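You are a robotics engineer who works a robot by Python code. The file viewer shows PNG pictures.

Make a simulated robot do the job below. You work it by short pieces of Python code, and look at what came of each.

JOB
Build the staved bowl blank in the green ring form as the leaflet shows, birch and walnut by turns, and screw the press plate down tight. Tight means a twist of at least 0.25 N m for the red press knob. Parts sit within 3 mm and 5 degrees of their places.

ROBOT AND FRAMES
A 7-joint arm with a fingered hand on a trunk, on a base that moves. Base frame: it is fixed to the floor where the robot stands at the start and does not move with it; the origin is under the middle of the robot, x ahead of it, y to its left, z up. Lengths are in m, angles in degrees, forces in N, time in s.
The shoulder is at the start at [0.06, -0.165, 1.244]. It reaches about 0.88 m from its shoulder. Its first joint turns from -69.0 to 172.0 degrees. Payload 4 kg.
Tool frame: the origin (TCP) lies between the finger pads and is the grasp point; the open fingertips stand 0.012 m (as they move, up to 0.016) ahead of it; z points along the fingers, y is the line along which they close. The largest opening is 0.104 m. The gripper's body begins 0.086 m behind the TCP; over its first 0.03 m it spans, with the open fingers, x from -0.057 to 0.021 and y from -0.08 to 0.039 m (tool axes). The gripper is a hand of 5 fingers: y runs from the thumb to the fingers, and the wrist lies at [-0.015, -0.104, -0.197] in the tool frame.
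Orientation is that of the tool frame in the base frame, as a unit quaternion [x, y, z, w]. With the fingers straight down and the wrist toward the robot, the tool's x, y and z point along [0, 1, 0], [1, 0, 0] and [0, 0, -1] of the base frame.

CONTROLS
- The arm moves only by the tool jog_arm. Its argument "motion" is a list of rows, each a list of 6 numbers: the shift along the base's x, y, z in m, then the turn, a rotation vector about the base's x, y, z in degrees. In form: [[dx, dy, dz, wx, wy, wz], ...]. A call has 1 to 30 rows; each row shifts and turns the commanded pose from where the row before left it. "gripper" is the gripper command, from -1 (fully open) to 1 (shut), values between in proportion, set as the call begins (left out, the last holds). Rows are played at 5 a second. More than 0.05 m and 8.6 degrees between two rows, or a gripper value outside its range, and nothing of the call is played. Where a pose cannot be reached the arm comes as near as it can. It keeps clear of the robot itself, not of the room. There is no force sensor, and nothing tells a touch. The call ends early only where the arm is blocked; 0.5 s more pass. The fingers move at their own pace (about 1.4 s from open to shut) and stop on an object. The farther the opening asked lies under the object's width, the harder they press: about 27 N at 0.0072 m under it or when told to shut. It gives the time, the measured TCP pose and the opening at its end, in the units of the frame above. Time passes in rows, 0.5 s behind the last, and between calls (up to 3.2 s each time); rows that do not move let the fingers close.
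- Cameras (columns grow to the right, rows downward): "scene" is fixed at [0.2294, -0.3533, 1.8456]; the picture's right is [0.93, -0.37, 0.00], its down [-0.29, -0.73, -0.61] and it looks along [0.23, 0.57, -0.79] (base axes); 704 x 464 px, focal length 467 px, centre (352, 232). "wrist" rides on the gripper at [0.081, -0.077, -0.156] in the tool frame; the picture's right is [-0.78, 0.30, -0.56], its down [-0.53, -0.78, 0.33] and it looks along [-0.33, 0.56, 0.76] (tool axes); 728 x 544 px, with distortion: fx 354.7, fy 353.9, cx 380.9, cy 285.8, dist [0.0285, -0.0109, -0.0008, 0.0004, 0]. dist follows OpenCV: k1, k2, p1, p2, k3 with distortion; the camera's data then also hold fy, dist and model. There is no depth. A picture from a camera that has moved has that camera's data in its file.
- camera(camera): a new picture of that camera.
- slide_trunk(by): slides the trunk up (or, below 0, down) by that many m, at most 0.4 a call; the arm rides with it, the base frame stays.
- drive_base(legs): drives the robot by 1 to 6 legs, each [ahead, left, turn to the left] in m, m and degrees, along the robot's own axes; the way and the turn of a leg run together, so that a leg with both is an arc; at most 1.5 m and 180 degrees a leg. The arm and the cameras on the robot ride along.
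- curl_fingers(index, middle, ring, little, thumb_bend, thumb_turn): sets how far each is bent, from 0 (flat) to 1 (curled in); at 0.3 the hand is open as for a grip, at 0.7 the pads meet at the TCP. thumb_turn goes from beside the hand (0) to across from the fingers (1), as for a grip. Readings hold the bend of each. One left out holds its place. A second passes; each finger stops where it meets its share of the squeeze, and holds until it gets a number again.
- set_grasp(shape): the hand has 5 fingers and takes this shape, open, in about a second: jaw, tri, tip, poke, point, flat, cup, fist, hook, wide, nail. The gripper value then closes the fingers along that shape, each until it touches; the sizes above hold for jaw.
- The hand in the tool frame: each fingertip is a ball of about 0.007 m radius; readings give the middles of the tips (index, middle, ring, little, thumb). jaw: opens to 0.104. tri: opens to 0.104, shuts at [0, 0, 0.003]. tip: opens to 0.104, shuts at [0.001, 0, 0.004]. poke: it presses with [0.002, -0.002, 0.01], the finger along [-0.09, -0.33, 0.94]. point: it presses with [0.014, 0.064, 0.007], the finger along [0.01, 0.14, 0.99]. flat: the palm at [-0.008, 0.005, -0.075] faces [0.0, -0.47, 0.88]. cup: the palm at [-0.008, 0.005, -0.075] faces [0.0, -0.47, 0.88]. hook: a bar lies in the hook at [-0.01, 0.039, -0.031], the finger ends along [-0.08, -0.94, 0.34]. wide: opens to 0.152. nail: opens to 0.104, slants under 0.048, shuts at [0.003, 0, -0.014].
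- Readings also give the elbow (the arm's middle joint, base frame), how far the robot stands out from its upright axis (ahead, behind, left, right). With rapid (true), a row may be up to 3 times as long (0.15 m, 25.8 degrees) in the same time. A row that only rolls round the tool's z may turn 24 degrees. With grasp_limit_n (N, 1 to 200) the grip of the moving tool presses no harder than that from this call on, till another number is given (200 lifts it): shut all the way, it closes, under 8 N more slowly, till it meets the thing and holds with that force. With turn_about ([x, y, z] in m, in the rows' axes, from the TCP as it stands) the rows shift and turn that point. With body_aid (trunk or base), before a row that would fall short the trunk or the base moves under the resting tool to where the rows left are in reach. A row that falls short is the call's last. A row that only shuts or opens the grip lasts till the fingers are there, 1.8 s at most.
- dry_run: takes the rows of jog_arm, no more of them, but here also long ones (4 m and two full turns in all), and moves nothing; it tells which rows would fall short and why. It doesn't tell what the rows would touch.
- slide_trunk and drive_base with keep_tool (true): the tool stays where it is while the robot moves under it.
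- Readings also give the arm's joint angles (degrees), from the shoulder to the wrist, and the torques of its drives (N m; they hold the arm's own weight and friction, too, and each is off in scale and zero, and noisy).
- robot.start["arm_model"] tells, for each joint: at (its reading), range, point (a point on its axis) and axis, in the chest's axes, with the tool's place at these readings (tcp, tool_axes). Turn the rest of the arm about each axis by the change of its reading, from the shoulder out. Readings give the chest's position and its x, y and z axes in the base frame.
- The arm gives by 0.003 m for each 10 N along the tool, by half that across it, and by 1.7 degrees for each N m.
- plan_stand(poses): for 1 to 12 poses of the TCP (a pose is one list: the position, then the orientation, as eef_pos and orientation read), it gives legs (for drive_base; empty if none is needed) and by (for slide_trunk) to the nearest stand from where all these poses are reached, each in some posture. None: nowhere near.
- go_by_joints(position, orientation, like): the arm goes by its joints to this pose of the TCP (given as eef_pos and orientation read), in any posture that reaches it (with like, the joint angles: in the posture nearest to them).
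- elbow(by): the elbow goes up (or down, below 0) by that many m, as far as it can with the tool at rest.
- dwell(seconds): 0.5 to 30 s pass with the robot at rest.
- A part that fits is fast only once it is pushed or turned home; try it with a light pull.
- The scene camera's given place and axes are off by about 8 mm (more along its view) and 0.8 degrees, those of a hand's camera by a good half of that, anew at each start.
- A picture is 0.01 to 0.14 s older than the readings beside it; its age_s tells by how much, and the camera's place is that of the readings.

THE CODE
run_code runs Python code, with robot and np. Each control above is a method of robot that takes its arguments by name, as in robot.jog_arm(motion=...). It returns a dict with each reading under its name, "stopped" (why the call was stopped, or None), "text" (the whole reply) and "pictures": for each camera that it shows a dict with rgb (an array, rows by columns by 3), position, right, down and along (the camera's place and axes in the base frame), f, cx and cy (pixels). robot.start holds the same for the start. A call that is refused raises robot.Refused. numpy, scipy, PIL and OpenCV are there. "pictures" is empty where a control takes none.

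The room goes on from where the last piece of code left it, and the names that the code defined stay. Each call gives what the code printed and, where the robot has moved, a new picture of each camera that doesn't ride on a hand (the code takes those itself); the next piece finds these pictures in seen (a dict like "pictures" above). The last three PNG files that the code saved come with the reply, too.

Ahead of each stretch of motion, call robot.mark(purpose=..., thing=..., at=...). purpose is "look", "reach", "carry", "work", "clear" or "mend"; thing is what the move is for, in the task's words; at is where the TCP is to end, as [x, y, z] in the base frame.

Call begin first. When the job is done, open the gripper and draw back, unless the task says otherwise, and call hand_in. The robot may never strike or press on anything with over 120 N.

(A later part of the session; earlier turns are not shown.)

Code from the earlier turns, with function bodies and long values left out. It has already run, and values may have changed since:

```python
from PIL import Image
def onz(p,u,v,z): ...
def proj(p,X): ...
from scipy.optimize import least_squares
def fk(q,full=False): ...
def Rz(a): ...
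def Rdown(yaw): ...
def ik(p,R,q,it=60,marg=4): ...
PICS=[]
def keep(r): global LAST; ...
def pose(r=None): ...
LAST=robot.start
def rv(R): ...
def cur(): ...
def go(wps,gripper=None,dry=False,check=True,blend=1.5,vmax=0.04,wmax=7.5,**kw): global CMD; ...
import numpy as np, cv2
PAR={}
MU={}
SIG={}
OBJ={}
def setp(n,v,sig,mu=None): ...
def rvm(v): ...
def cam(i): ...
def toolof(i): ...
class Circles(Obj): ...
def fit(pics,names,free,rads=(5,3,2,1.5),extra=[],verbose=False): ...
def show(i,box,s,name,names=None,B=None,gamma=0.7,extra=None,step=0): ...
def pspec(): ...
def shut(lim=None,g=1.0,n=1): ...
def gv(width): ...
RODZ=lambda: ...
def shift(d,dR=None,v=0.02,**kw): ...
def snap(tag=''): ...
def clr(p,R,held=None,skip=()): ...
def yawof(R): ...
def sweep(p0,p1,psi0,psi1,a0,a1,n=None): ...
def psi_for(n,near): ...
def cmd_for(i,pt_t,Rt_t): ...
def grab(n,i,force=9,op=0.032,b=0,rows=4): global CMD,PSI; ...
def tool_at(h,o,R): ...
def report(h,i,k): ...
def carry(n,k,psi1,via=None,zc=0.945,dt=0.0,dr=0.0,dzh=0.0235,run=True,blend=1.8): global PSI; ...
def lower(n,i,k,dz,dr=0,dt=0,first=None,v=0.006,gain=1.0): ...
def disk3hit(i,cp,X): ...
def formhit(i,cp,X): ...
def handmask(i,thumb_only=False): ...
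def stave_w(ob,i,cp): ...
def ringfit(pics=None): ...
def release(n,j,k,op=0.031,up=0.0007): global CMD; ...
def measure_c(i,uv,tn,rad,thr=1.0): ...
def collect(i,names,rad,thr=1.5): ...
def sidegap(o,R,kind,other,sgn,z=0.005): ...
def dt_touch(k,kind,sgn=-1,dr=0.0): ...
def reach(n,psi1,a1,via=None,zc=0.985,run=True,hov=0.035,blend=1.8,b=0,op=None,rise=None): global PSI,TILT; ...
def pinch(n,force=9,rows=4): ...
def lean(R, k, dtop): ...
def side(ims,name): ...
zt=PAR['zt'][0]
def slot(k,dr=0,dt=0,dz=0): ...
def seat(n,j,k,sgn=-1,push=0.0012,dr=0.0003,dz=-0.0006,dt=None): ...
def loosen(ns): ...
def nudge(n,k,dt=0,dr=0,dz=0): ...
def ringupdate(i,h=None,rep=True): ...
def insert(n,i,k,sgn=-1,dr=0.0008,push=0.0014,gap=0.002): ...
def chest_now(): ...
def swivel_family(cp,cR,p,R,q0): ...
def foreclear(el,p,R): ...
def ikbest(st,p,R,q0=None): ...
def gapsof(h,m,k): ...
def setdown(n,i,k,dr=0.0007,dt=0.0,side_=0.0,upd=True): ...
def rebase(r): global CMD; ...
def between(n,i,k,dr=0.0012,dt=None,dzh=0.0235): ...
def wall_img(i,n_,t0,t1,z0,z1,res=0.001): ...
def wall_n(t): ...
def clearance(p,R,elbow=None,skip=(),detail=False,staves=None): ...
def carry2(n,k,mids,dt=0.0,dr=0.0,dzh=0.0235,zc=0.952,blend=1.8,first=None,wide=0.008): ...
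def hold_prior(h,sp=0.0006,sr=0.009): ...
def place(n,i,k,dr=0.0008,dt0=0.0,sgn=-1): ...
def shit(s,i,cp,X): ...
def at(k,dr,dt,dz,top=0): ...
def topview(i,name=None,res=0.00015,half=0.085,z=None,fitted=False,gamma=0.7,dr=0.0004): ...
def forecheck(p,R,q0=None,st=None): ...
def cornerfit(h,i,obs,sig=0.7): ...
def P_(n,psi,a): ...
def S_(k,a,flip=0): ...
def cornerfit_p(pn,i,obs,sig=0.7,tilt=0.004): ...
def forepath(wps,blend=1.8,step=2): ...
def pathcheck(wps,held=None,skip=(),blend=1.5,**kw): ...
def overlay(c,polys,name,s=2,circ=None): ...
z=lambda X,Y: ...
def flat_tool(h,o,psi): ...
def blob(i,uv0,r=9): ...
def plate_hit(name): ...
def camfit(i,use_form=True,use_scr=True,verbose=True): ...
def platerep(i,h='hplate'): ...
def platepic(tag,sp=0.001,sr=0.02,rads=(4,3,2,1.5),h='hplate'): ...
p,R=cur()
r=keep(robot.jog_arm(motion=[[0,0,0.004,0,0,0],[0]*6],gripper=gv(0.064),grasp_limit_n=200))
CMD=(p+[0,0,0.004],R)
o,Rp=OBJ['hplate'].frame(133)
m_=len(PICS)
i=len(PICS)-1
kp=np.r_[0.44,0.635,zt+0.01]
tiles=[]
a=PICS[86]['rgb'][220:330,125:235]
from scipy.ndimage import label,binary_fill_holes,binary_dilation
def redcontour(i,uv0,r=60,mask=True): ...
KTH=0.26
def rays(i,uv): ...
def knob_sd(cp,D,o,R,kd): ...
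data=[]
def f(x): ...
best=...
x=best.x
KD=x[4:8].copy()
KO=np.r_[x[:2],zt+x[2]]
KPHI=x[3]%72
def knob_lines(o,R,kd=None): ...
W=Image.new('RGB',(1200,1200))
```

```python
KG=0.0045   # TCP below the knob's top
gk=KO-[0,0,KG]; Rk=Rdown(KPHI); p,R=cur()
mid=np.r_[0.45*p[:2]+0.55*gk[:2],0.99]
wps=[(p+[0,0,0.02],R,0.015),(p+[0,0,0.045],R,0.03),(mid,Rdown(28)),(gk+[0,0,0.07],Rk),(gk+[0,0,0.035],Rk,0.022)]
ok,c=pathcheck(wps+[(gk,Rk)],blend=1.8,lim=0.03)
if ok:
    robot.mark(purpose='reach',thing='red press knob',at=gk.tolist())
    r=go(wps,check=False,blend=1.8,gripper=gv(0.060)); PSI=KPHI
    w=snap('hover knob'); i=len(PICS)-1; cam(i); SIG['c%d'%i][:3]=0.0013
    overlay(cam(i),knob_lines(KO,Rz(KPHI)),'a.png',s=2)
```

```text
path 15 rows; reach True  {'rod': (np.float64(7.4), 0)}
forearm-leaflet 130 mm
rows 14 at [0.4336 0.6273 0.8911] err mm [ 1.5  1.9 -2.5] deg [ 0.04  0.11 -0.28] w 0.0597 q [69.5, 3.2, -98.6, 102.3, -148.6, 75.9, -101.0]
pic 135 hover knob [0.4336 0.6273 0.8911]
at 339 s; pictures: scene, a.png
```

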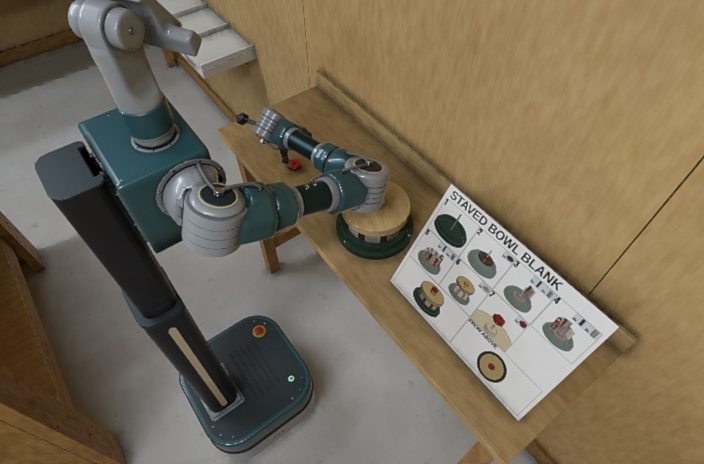

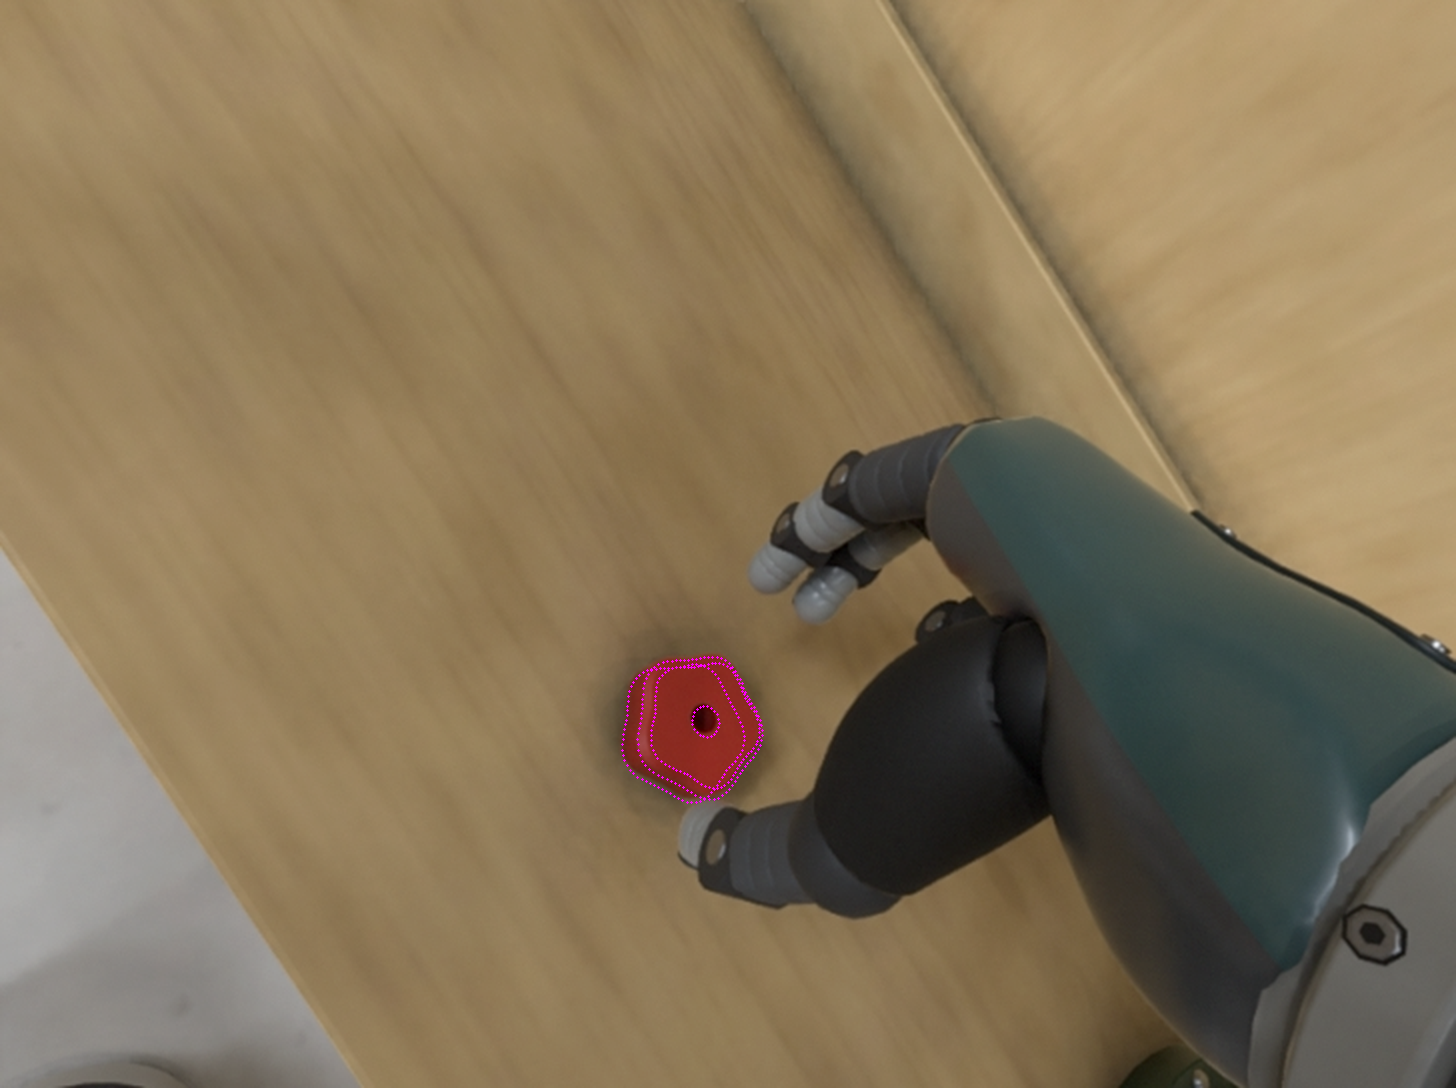

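```python
def knobfit(i,o,R,sp=(0.003,0.003,0.001),st=0.002,sy=0.3,name=None,verbose=True,holew=1.0):
    uv0=proj(cam(i),o[None])[0]; c_,hole=redcontour(i,uv0,r=75)
    a=PICS[i]['rgb'].astype(float); hm=handmask(i); hm=cv2.dilate(hm,np.ones((3,3),np.uint8)); c_=c_[hm[c_[:,1].round().astype(int),c_[:,0].round().astype(int)]==0]
    cp,D=rays(i,c_); sg=np.r_[sp,st,st,sy]
    def f(x,rob=True):
        oo=o+x[:3]; RR=rvm(x[3:])@R; e=knob_sd(cp,D,oo,RR,KD)/0.0002
        e=np.sign(e)*np.sqrt(np.log1p(e**2))*0.35
        return np.r_[e,holew*(proj(cam(i),oo[None])[0]-hole[:2])/0.3,x/sg]
    s=min((least_squares(f,np.r_[np.zeros(5),y0],x_scale=[.001]*3+[.02]*3) for y0 in ((0,) if sy<0.2 else (0,-0.4,0.4))),key=lambda s:s.cost); x=s.x; oo=o+x[:3]; RR=rvm(x[3:])@R
    if verbose: print('knob fit: d mm',(x[:3]*1e3).round(2),'rot',np.degrees(x[3:]).round(1),'n',len(c_),'med mm %.2f'%(np.median(abs(knob_sd(cp,D,oo,RR,KD)))*1e3),'hole res',(proj(cam(i),oo[None])[0]-hole[:2]).round(2))
    if name:
        im=overlay(cam(i),knob_lines(oo,RR),'tmp.jpg',s=6); u,v=proj(cam(i),oo[None])[0]*6; im.crop((u-480,v-480,u+480,v+480)).save(name)
    return oo,RR
ko,kR=knobfit(135,KO,Rz(KPHI),name='a.png'); ph_=rv(kR)[2]; print(ko,ph_)
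```

```text
knob fit: d mm [ 0.46  1.1  -1.07] rot [-0.  -0.  -0.4] n 129 med mm 0.17 hole res [ 0.54 -0.24]
[0.43251154 0.62654695 0.86202995] 43.443645273375864
at 339 s; pictures: a.png
```

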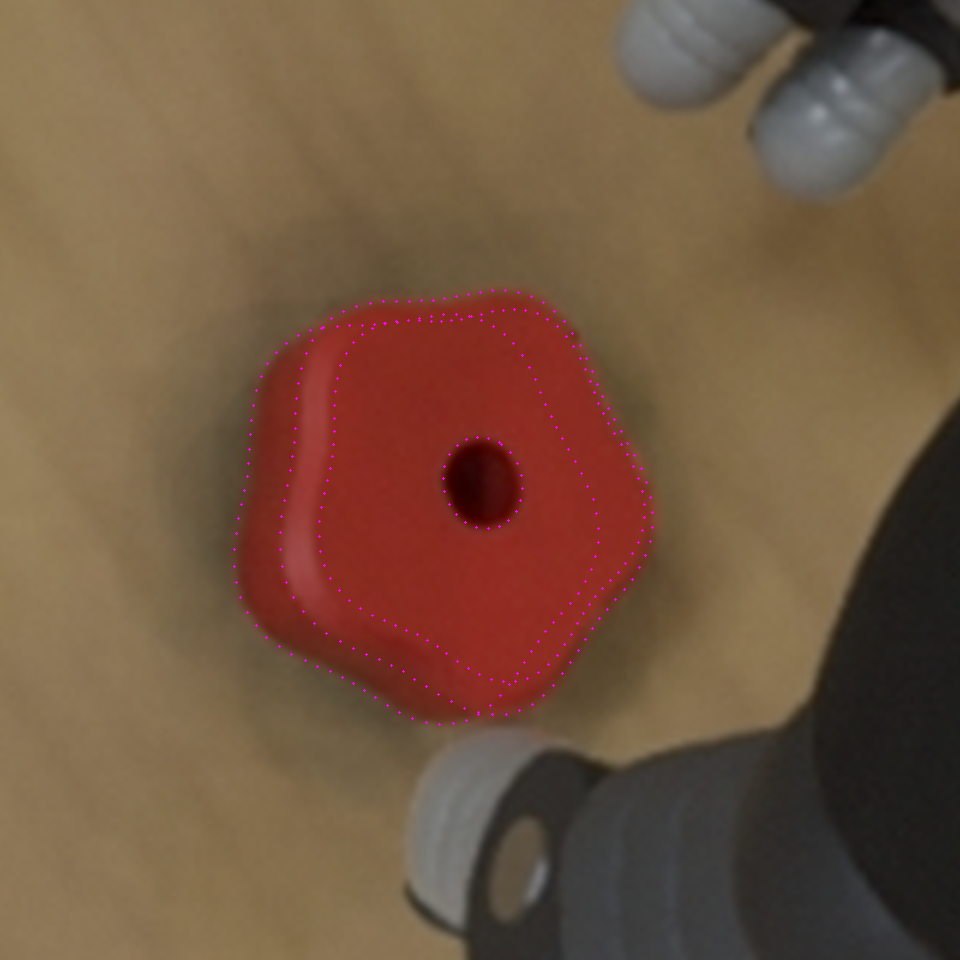

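```python
KC=np.array([0.0,-0.0008,0.0]); Rk=Rdown(ph_); gk=ko-[0,0,KG]-Rk@KC
p,R=cmd_for(135,gk,Rk); robot.mark(purpose='reach',thing='red press knob',at=p.tolist())
r=go([(p+[0,0,0.012],R,0.012),(p,R,0.006)],check=False,blend=1.2)
w=snap('at knob'); j=len(PICS)-1; cam(j)
ko2,kR2=knobfit(j,ko,kR,sy=0.02); pt,Rt=toolof(j); print('knob top in tool mm',(Rt.T@(ko2-pt)*1e3).round(2))
e=Rt.T@(ko2-pt)-KC-[0,0,-KG]
if abs(e).max()<0.0022:
    r=shut(18,n=5); print(r['fingertips'])
    w=snap('grip knob'); k_=len(PICS)-1; cam(k_); pt2,Rt2=toolof(k_)
    ko3,kR3=knobfit(k_,pt2+Rt2@Rt.T@(ko2-pt),kR2,sp=(0.002,0.002,0.0004),st=0.01,sy=0.1,name='a.png'); HK=(Rt2.T@(ko3-pt2),Rt2.T@kR3); print('in tool',(HK[0]*1e3).round(2))
```

```text
rows 6 at [0.4314 0.6248 0.8582] err mm [ 1.6 -0.2 -0.9] deg [ 0.12  0.26 -0.01] w 0.0597 q [66.8, 2.9, -101.5, 99.7, -152.2, 73.1, -99.7]
pic 136 at knob [0.4314 0.6248 0.8582]
knob fit: d mm [-0.55 -0.57 -0.77] rot [ 0.  -0.  -0.1] n 136 med mm 0.17 hole res [ 0.52 -0.19]
knob top in tool mm [-0.2   0.39 -3.16]
t 343.7 w 0.0342 tips [0.0092, 0.0229, 0.0043] [0.0, -0.0269, 0.0031] bend [0.57, 0.57, 1.0, 1.0, 0.55, 1.0]
[[0.0092, 0.0229, 0.0043], [-0.0089, 0.0241, 0.0043], [-0.0249, -0.0043, -0.0649], [-0.0373, -0.0059, -0.0704], [0.0, -0.0269, 0.0031]]
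pic 137 grip knob [0.4322 0.6238 0.8585]
knob fit: d mm [-0.16 -1.33 -0.17] rot [-0.1 -0.1  1.3] n 53 med mm 0.17 hole res [ 0.4  -0.12]
in tool [-1.05 -0.64 -3.  ]
at 344 s; pictures: scene, a.png
```

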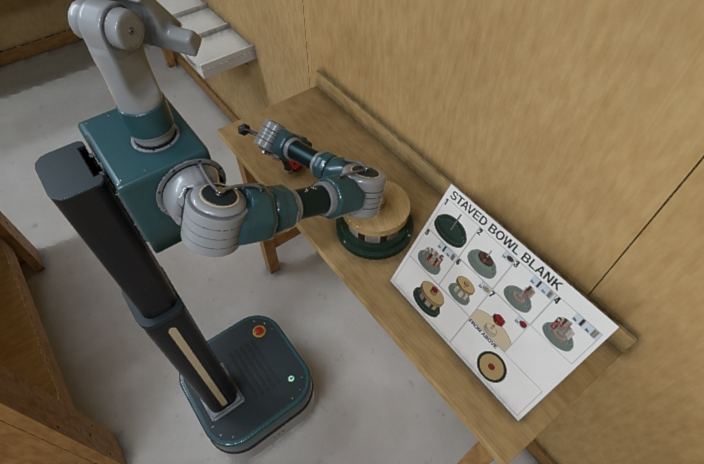

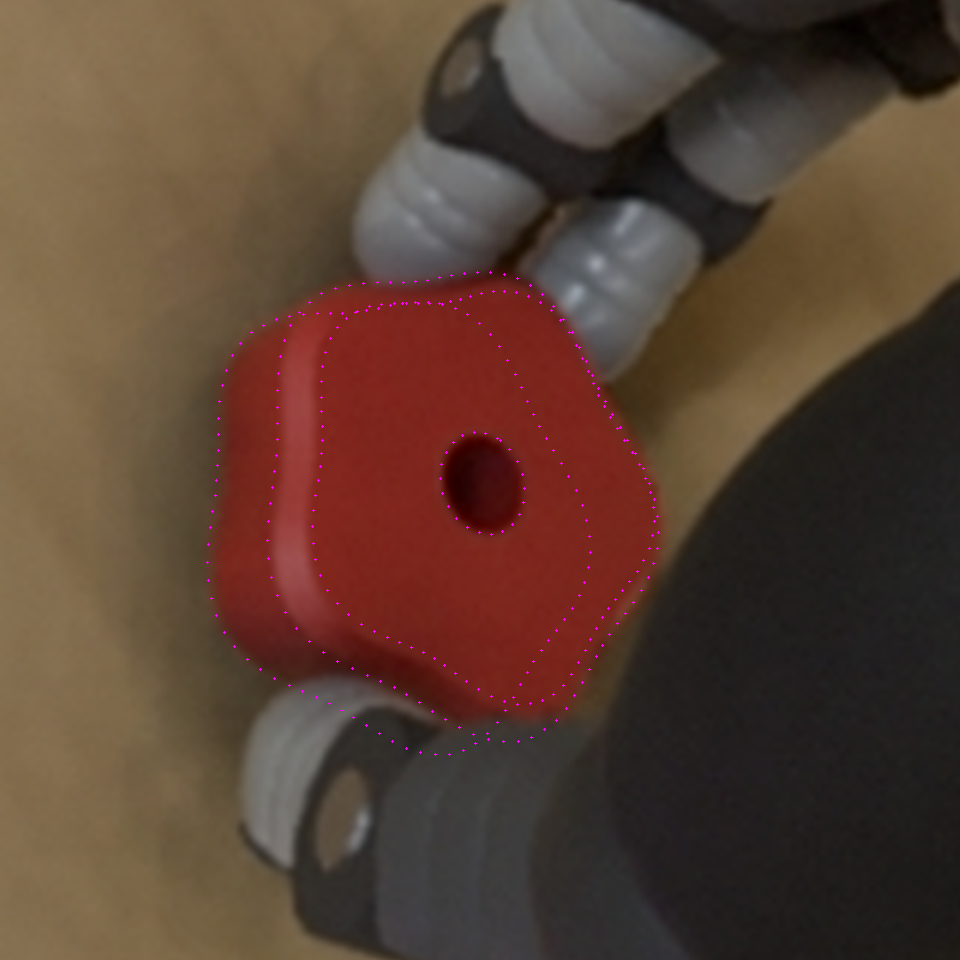

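```python
KH=0.0208
ko3,kR3=knobfit(137,pt2+Rt2@[-0.0007,-0.001,-0.0038],kR3,sp=(0.002,0.002,0.0001),st=0.005,sy=0.1); HK=(Rt2.T@(ko3-pt2),Rt2.T@kR3); print((HK[0]*1e3).round(2))
p,R=cur(); Rh=Rdown(43); ph=np.r_[PAR['form'],RODZ()+0.006+KH]-Rh@HK[0]
u_=(p-ph)*[1,1,0]; u_/=np.linalg.norm(u_)
wps=[(p+[0,0,0.012],R,0.010),(p+[0,0,0.05],R,0.025),(ph+0.16*u_+[0,0,0.012],Rh),(ph+0.015*u_+[0,0,0.012],Rh,0.035),(ph,Rh,0.012)]
ok,c=pathcheck(wps,blend=1.8,lim=0.03)
if ok:
    robot.mark(purpose='carry',thing='red press knob',at=(ph-[0,0,0.008]).tolist())
    r=go(wps,check=False,blend=1.8); PSI=43
    w=snap('knob over rod'); i=len(PICS)-1; cam(i); SIG['c%d'%i][:3]=0.0013
    MU['plate2']=PAR['plate2'].copy()
    fit([i],['plate2','form'],['c%d'%i],rads=(5,3,2,1.5),verbose=True); print(PAR['c%d'%i]*1e3)
    show(i,(0,150,520,544),2.5,'a.png',names=['plate2','form'])
    pt,Rt=toolof(i); ko,kR=knobfit(i,pt+Rt@HK[0],Rt@HK[1],sp=(0.002,0.002,0.0001),st=0.01,sy=0.1,name='b.png')
    print('knob mouth - rod tip',((ko-KH*kR[:,2]-np.r_[PAR['form'],RODZ()])*1e3).round(2),'tilt',np.degrees(kR[:2,2]).round(2),LAST['joints allow a turn about the tool\'s z of'])
```

```text
knob fit: d mm [-0.06 -0.02 -0.01] rot [-0.  -0.  -0.4] n 53 med mm 0.24 hole res [ 0.49 -0.09]
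[-0.67 -1.05 -3.79]
path 16 rows; reach True  {'rod': (np.float64(17.2), 15)}
forearm-leaflet 120 mm
rows 16 at [0.5663 0.3302 0.9971] err mm [ 1.1  0.6 -1.9] deg [-0.12  0.3  -0.29] w 0.0339 q [80.8, 60.9, -89.0, 127.8, -124.0, 60.0, -132.9]
pic 138 knob over rod [0.5663 0.3302 0.9971]
138 plate2 91 / 104 med 0.21 | 138 form 44 / 53 med 0.36 | 
[-0.21972447  0.79077033 -0.23441337 -1.67514602  2.63769531  0.19260935]
knob fit: d mm [-0.23 -0.12 -0.02] rot [-0.1 -0.  -2.2] n 57 med mm 0.31 hole res [0.32 0.02]
knob mouth - rod tip [ 1.67 -0.17  5.16] tilt [0.15 0.37] [320.0, -20.0]
at 348 s; pictures: scene, a.png, b.png
```

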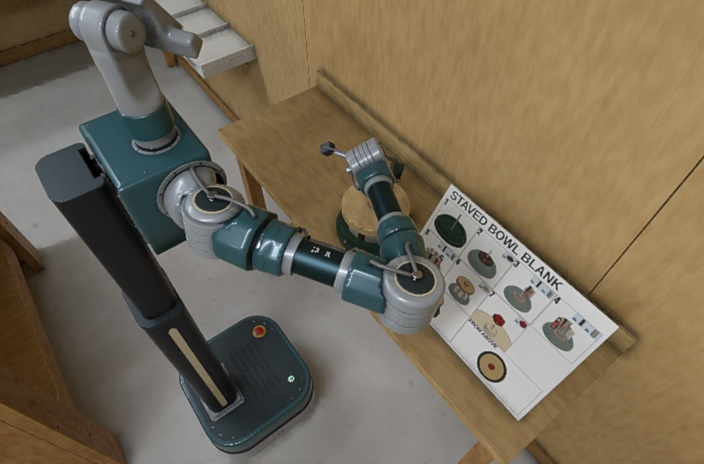

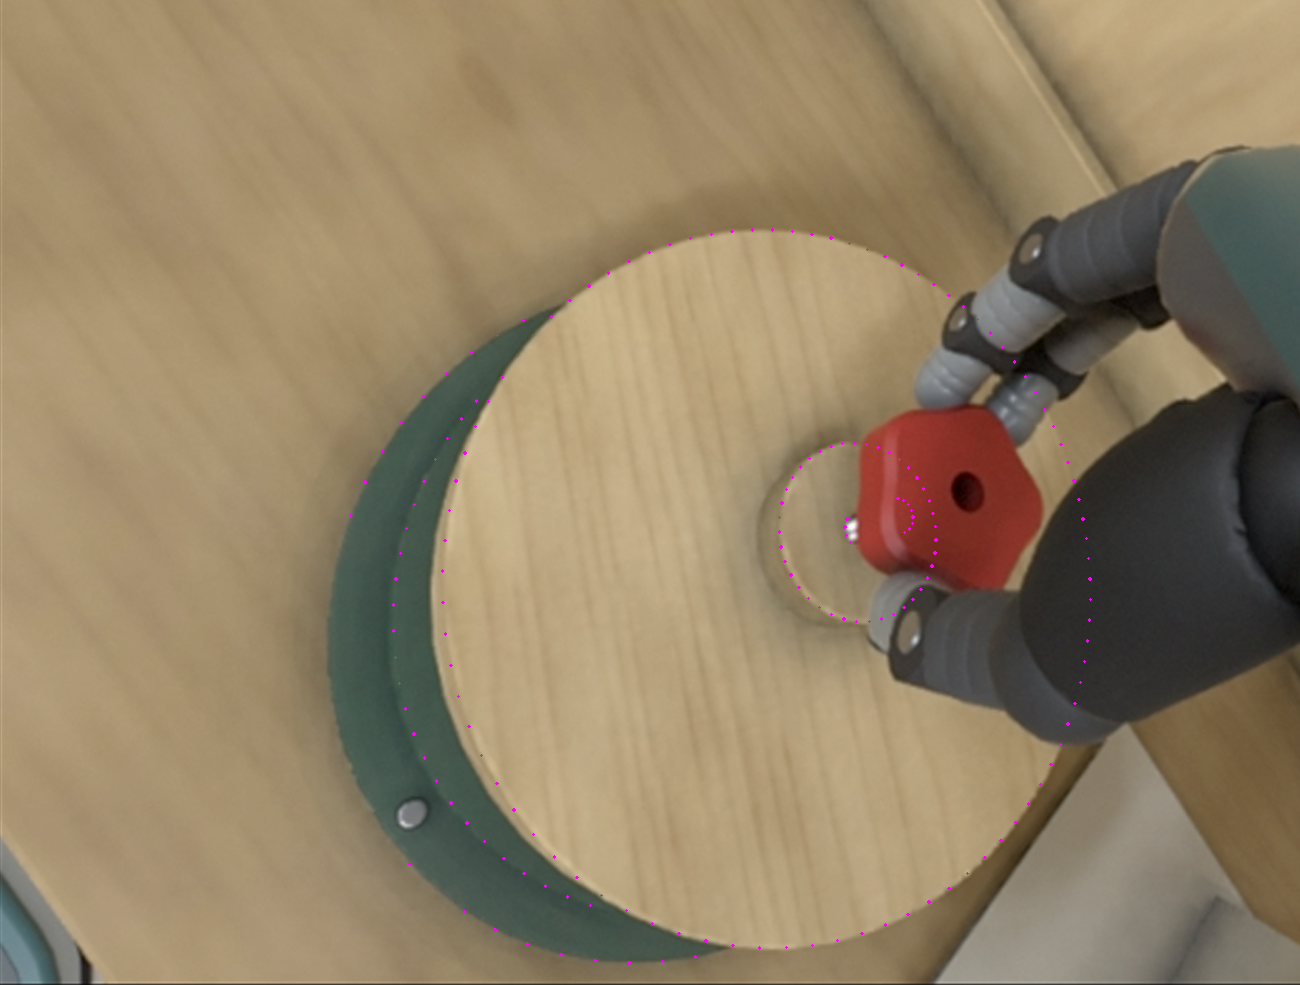

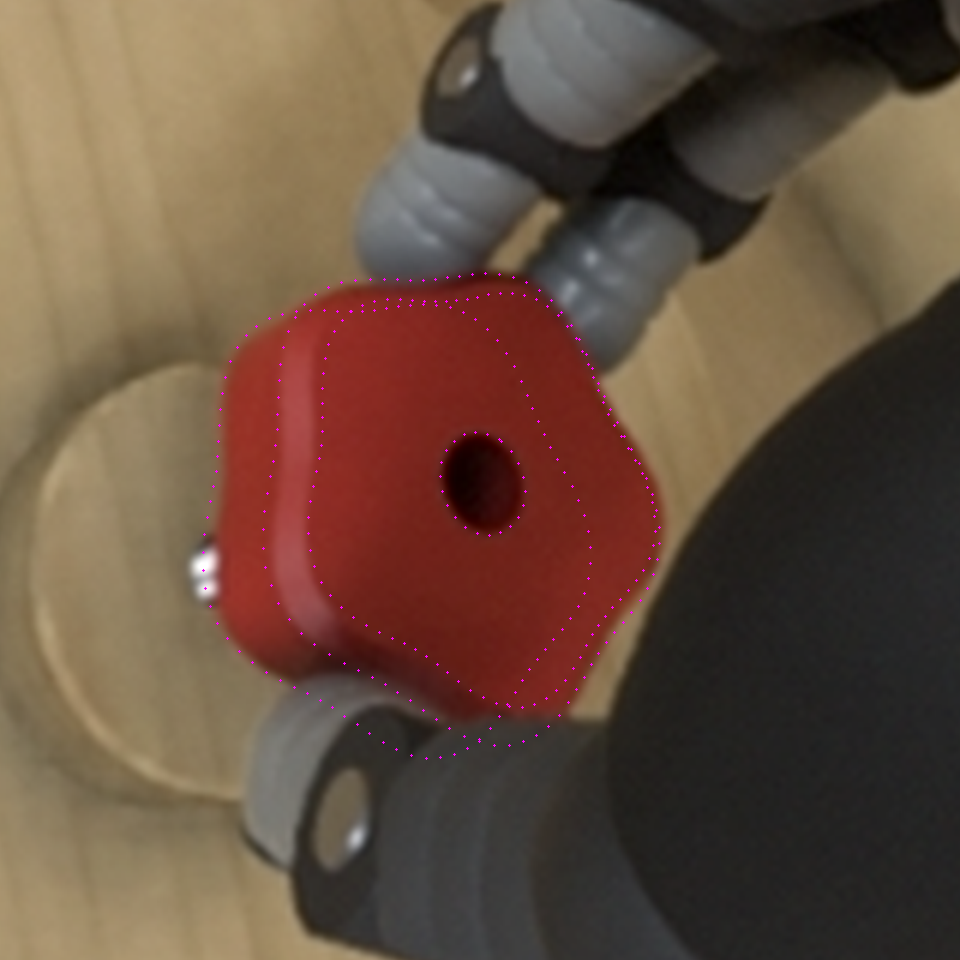

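```python
p,R=cur(); cp,cR=chest_now(); q=np.array(LAST['joint angles'],float)
for ps in range(43,-280,-24):
    Rr=Rdown(ps); pp=p-[0,0,0.022]; q,e=ik(cR.T@(pp-cp),cR.T@Rr,q,25); el=cR@fk(q,True)[2][3]+cp; c=clr(pp,Rr)
    print(ps,q.round(0),'e %.4f'%e,'leaf %.0f fore %.0f wall %.0f'%(c['leaf']*1e3,foreclear(el,pp,Rr)*1e3,c['wall']*1e3),'elbow z %.2f'%el[2])
print(robot.dry_run(motion=[[0,0,0,0,0,-24]]*12)['text'])
def knobpic(tag,name=None,held=True,guess=None,quiet=False):
    w=snap(tag); i=len(PICS)-1; cam(i); SIG['c%d'%i][:3]=0.0015
    fit([i],['plate2','form'],['c%d'%i],rads=(5,3,2,1.5),verbose=not quiet); pt,Rt=toolof(i)
    ko,kR=knobfit(i,pt+Rt@HK[0],Rt@HK[1],sp=(0.002,0.002,0.0002),st=0.02,sy=0.15,name=name)
    print('knob mouth - rod tip',((ko-KH*kR[:,2]-np.r_[PAR['form'],RODZ()])*1e3).round(2),'tilt',np.degrees(kR[:2,2]).round(2),'tool z - cmd %.1f'%((pt[2]-cur()[0][2])*1e3),'tq',LAST['joint torques']); return i,ko,kR
print(LAST['joint torques'])
mouth=ko-KH*kR[:,2]; d=np.r_[PAR['form'],RODZ()]-mouth
r=go([(p+d+[0,0,0.002],R,0.002),(p+d-[0,0,0.003],R,0.0018)],check=False,blend=1.0)
i,ko,kR=knobpic('knob on tip','a.png')
```

```text
43 [  80.   61.  -93.  127. -127.   56. -132.] e 0.0000 leaf 106 fore 141 wall 203 elbow z 1.21
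19 [  80.   55.  -93.  130. -138.   75. -102.] e 0.0000 leaf 103 fore 168 wall 203 elbow z 1.21
-5 [  89.   46. -103.  129. -135.   90.  -73.] e 0.0000 leaf 102 fore 182 wall 204 elbow z 1.24
-29 [ 100.   35. -115.  123. -120.   95.  -45.] e 0.0000 leaf 111 fore 184 wall 210 elbow z 1.29
-53 [ 106.   26. -121.  114. -103.   96.  -25.] e 0.0000 leaf 115 fore 190 wall 178 elbow z 1.32
-77 [ 107.   21. -123.  105.  -87.   98.  -10.] e 0.0000 leaf 112 fore 187 wall 138 elbow z 1.33
-101 [ 105.   20. -122.   96.  -74.   99.    4.] e 0.0000 leaf 116 fore 174 wall 113 elbow z 1.32
-125 [ 103.   21. -121.   88.  -64.  100.   19.] e 0.0000 leaf 127 fore 151 wall 108 elbow z 1.30
-149 [  99.   25. -117.   83.  -56.   99.   35.] e 0.0000 leaf 85 fore 123 wall 95 elbow z 1.29
-173 [  96.   31. -111.   83.  -52.   94.   54.] e 0.0000 leaf 47 fore 93 wall 86 elbow z 1.27
-197 [  92.   39. -104.   86.  -52.   86.   73.] e 0.0000 leaf 49 fore 65 wall 95 elbow z 1.25
-221 [ 88.  47. -99.  93. -54.  75.  94.] e 0.0000 leaf 47 fore 42 wall 121 elbow z 1.23
-245 [ 86.  54. -96. 101. -61.  61. 117.] e 0.0000 leaf 40 fore 43 wall 158 elbow z 1.23
-269 [ 88.  60. -99. 111. -76.  47. 147.] e 0.0000 leaf 63 fore 66 wall 189 elbow z 1.23
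every row is in reach
fingertips at the last pose, as now bent (base frame): [[0.549, 0.346, 0.994], [0.565, 0.354, 0.994], [0.592, 0.335, 1.063], [0.603, 0.339, 1.068], [0.578, 0.304, 0.995]]
[13.37, -0.57, 7.67, 1.15, -0.57, -0.27, -0.04]
rows 6 at [0.566  0.3293 0.9915] err mm [ 2.5 -0.4  0.7] deg [-0.12  0.3  -0.29] w 0.0339 q [79.8, 60.8, -89.4, 127.9, -125.4, 59.4, -132.4]
pic 139 knob on tip [0.566  0.3293 0.9915]
139 plate2 86 / 104 med 0.17 | 139 form 37 / 53 med 0.22 | 
knob fit: d mm [-0.16 -0.13 -0.08] rot [-0.3 -0.1 -2.1] n 59 med mm 0.25 hole res [0.34 0.02]
knob mouth - rod tip [ 0.26 -0.25 -2.45] tilt [0.16 0.6 ] tool z - cmd -0.2 tq [12.33, 0.62, 7.61, 1.6, -0.66, -0.32, -0.04]
at 350 s; pictures: scene, a.png
```

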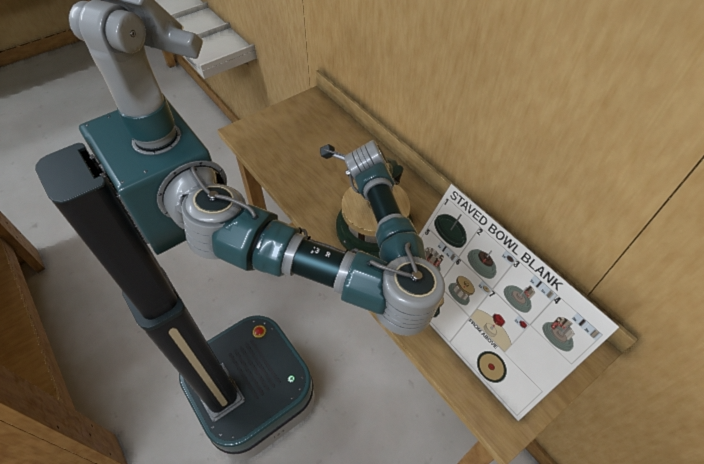

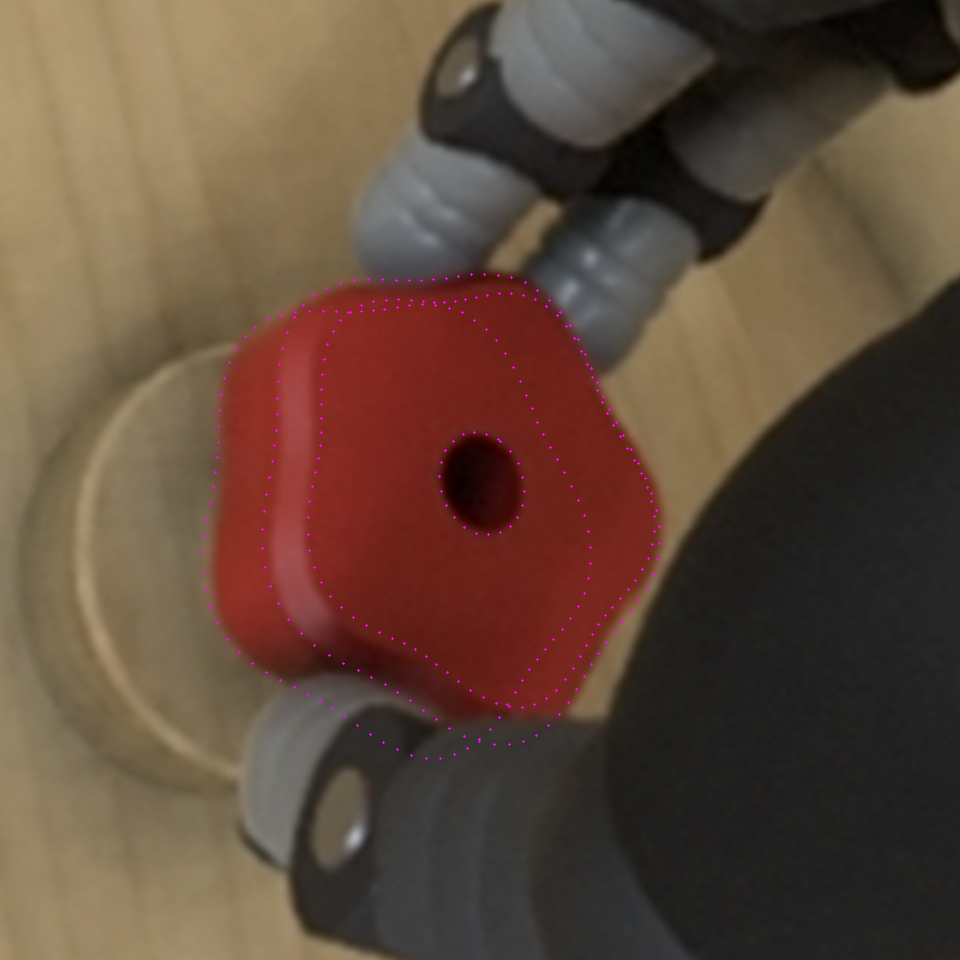

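```python
r=shift([0,0,-0.004],v=0.0016,blend=1.0)
i,ko,kR=knobpic('knob down')
```

```text
rows 4 at [0.5646 0.3298 0.9859] err mm [ 1.1  0.1 -0.9] deg [-0.12  0.3  -0.29] w 0.0339 q [79.5, 60.7, -89.5, 127.7, -125.9, 59.2, -132.2]
pic 140 knob down [0.5646 0.3298 0.9859]
140 plate2 89 / 102 med 0.20 | 140 form 44 / 53 med 0.21 | 
knob fit: d mm [-0.22 -0.11 -0.07] rot [-0.4 -0.  -2.5] n 57 med mm 0.29 hole res [0.3  0.03]
knob mouth - rod tip [ 0.35  0.29 -5.37] tilt [0.19 0.69] tool z - cmd 0.9 tq [12.35, -0.1, 7.21, 1.32, -0.63, -0.44, 0.01]
at 351 s; pictures: scene
```

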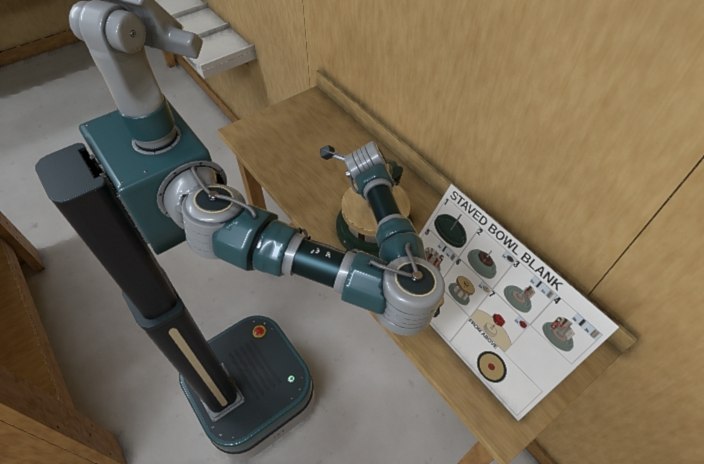

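```python
r=shift([0,0,-0.0035],v=0.0016,blend=1.0)
i,ko,kR=knobpic('knob down 2')
```

```text
rows 4 at [0.5646 0.3295 0.9833] err mm [ 1.1 -0.2  0. ] deg [-0.12  0.3  -0.29] w 0.034 q [78.9, 60.7, -89.7, 127.7, -126.6, 58.9, -132.1]
pic 141 knob down 2 [0.5646 0.3295 0.9833]
141 plate2 87 / 103 med 0.18 | 141 form 48 / 53 med 0.25 | 
knob fit: d mm [-0.2  -0.14 -0.07] rot [-0.4 -0.1 -2.6] n 58 med mm 0.20 hole res [0.33 0.04]
knob mouth - rod tip [-0.21 -0.2  -9.35] tilt [0.2  0.74] tool z - cmd 0.4 tq [12.76, 0.26, 7.4, 1.82, -0.59, -0.37, -0.02]
at 352 s; pictures: scene
```

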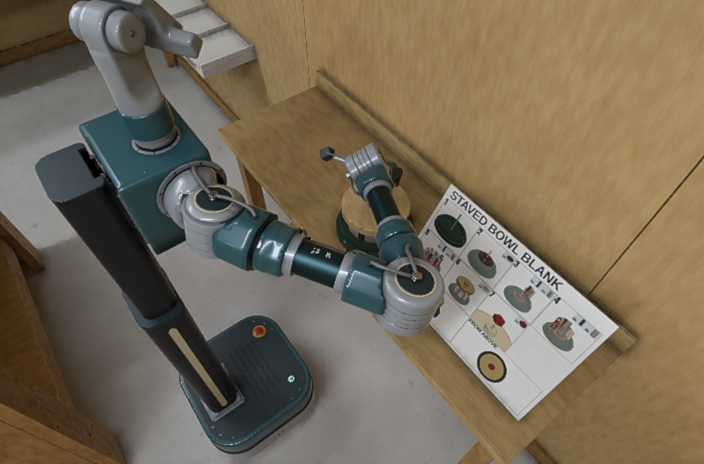

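```python
r=shift([0,0,-0.0045],v=0.0018,blend=1.0)
i,ko,kR=knobpic('knob down 3','a.png')
```

```text
rows 4 at [0.566  0.3299 0.9801] err mm [2.5 0.2 1.3] deg [ 0.05  0.11 -0.13] w 0.0341 q [78.5, 60.7, -89.8, 127.4, -127.2, 58.4, -132.0]
pic 142 knob down 3 [0.566  0.3299 0.9801]
142 plate2 84 / 103 med 0.20 | 142 form 41 / 50 med 0.46 | 
knob fit: d mm [-0.13 -0.07 -0.07] rot [-0.2  0.4 -2.2] n 59 med mm 0.22 hole res [ 0.25 -0.01]
knob mouth - rod tip [  0.18   0.26 -11.75] tilt [0.46 0.37] tool z - cmd 2.5 tq [10.41, 0.27, 5.61, 0.4, -0.46, 0.12, -0.16]
at 353 s; pictures: scene, a.png
```

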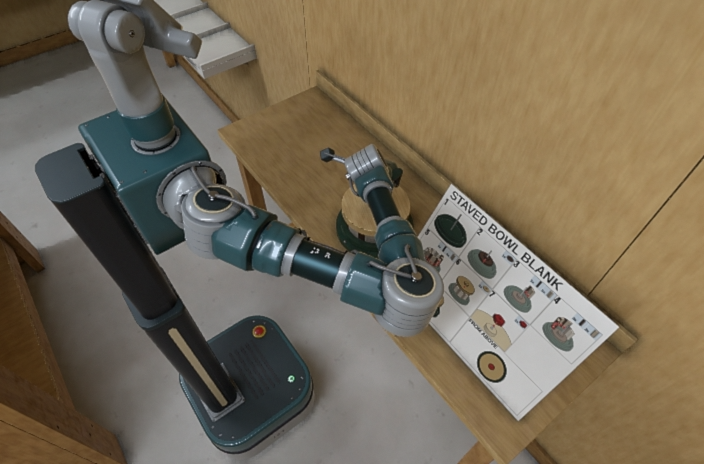

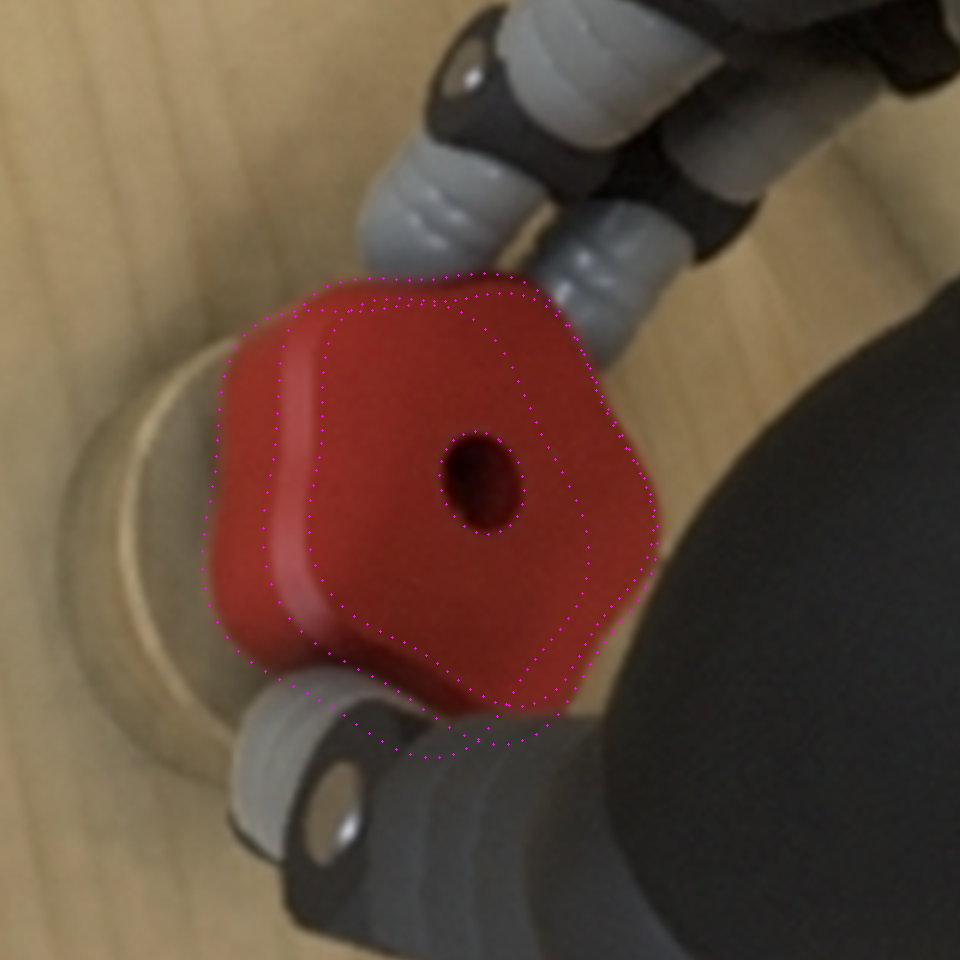

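```python
def turn(deg,dz=0.0,step=8.4,about=None,**kw):
    """turn the tool about the upright through its point 'about' (tool frame); deg<0 is clockwise from above"""
    global CMD,PSI
    about=np.r_[HK[0][:2],0] if about is None else about
    p,R=cur(); c=p+R@about; n=int(np.ceil(abs(deg)/step-1e-9)); rows=[]; pp=p
    for k in range(1,n+1):
        Rk=Rz(deg*k/n)@R; pk=c+[0,0,dz*k/n]-Rk@about; rows.append([*map(float,pk-pp),0,0,deg/n]); pp=pk
    r=keep(robot.jog_arm(motion=rows,**kw))
    if r.get('stopped'): CMD=None; print(r['text']); return r
    CMD=(pk,Rk); PSI+=deg; pm,Rm=pose(); print('psi',PSI,'err mm',((pm-pk)*1e3).round(1),'deg',rv(Rm@Rk.T).round(2),'w',r['gripper_width'],'q',r['joint angles']); return r
robot.mark(purpose='work',thing='red press knob',at=cur()[0].tolist())
r=turn(-144,dz=-0.0008)
i,ko,kR=knobpic('turn 144','a.png')
```

```text
psi -101 err mm [ 3.1 -1.3  2.3] deg [ 0.21 -0.25 -0.02] w 0.0329 q [88.9, 26.2, -99.9, 96.6, -88.2, 116.4, 7.3]
pic 143 turn 144 [0.5668 0.3261 0.9803]
143 plate2 80 / 102 med 0.25 | 143 form 40 / 51 med 0.49 | 
knob fit: d mm [ 0.25  0.91 -0.02] rot [ 0.1 -0.5 -2.9] n 64 med mm 0.25 hole res [-0.11 -0.05]
knob mouth - rod tip [ -0.06   0.58 -12.07] tilt [-0.47 -0.21] tool z - cmd 2.9 tq [16.26, -1.66, 5.62, 1.77, 1.17, 1.22, -0.26]
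at 357 s; pictures: scene, a.png
```

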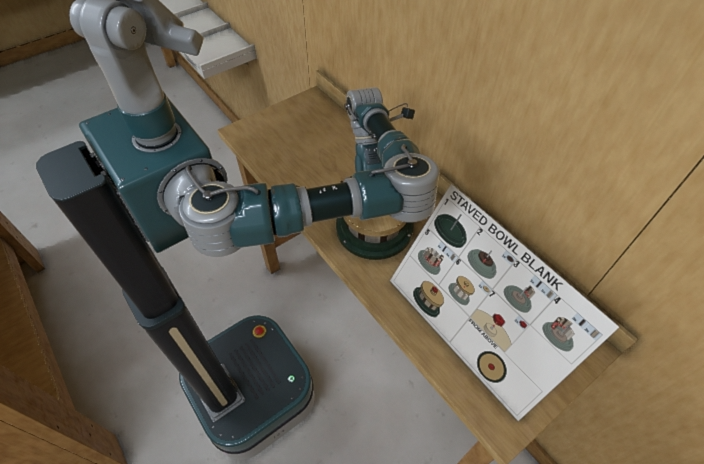

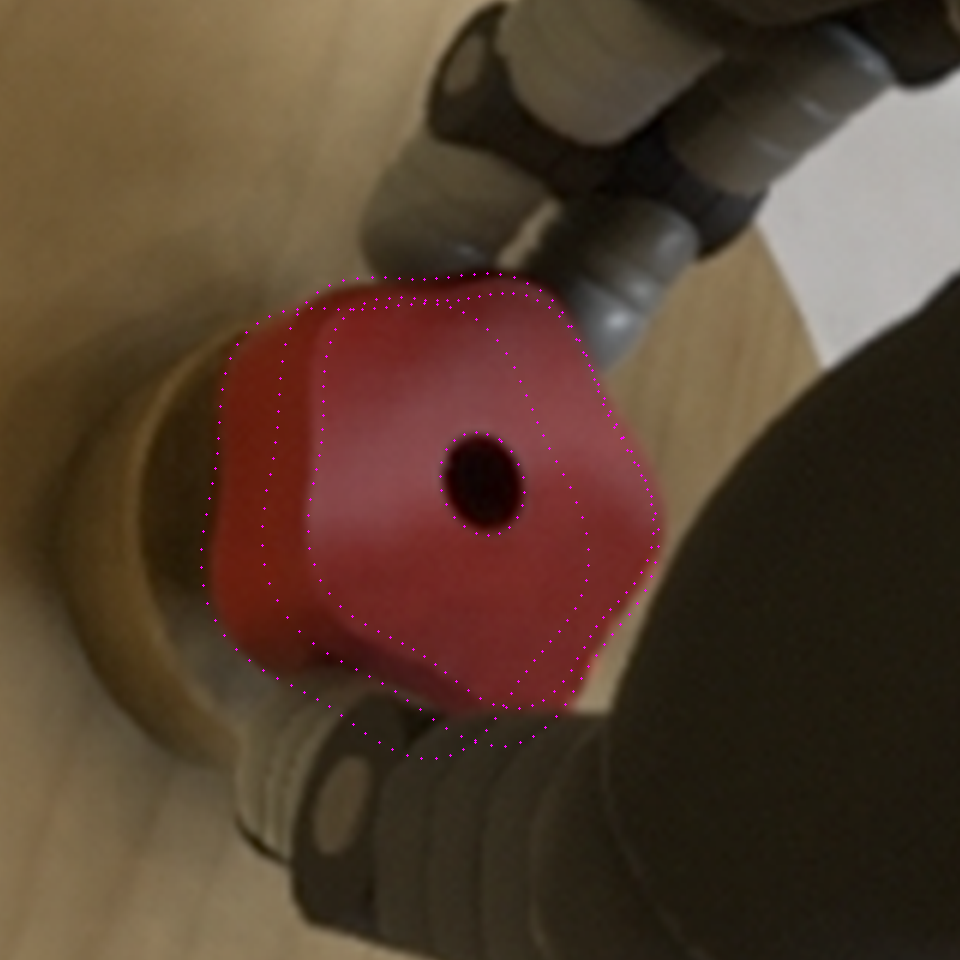

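```python
print(robot.dry_run(motion=[[0,0,0,0,0,-8.0]]*18)['text'][:60])
r=turn(-144,dz=0.0)
i,ko,kR=knobpic('turn 288','a.png'); print(LAST['elbow'],foreclear(np.array(LAST['elbow']),*cur()))
Image.fromarray((255*(PICS[i]['rgb']/255.)**0.75).astype(np.uint8)).resize((1456,1088),Image.LANCZOS).save('b.png')
```

```text
every row is in reach
fingertips at the last pose, as now be
psi -245 err mm [0.5 0.2 0.5] deg [-0.07  0.34 -0.04] w 0.0329 q [83.7, 54.0, -93.4, 102.3, -63.3, 61.7, 118.6]
pic 144 turn 288 [0.5627 0.3294 0.9785]
144 plate2 81 / 102 med 0.20 | 144 form 39 / 48 med 0.57 | 
knob fit: d mm [ 0.83 -0.12 -0.07] rot [ 0.4 -0.8  4. ] n 50 med mm 0.14 hole res [0.5  0.02]
knob mouth - rod tip [  0.45   1.16 -12.63] tilt [-0.64 -0.15] tool z - cmd 2.4 tq [14.69, -1.09, 7.19, 1.85, 0.75, -0.35, 0.04]
[0.4627, -0.0322, 1.223] 0.045309993794266985
at 362 s; pictures: scene, a.png, b.png
```

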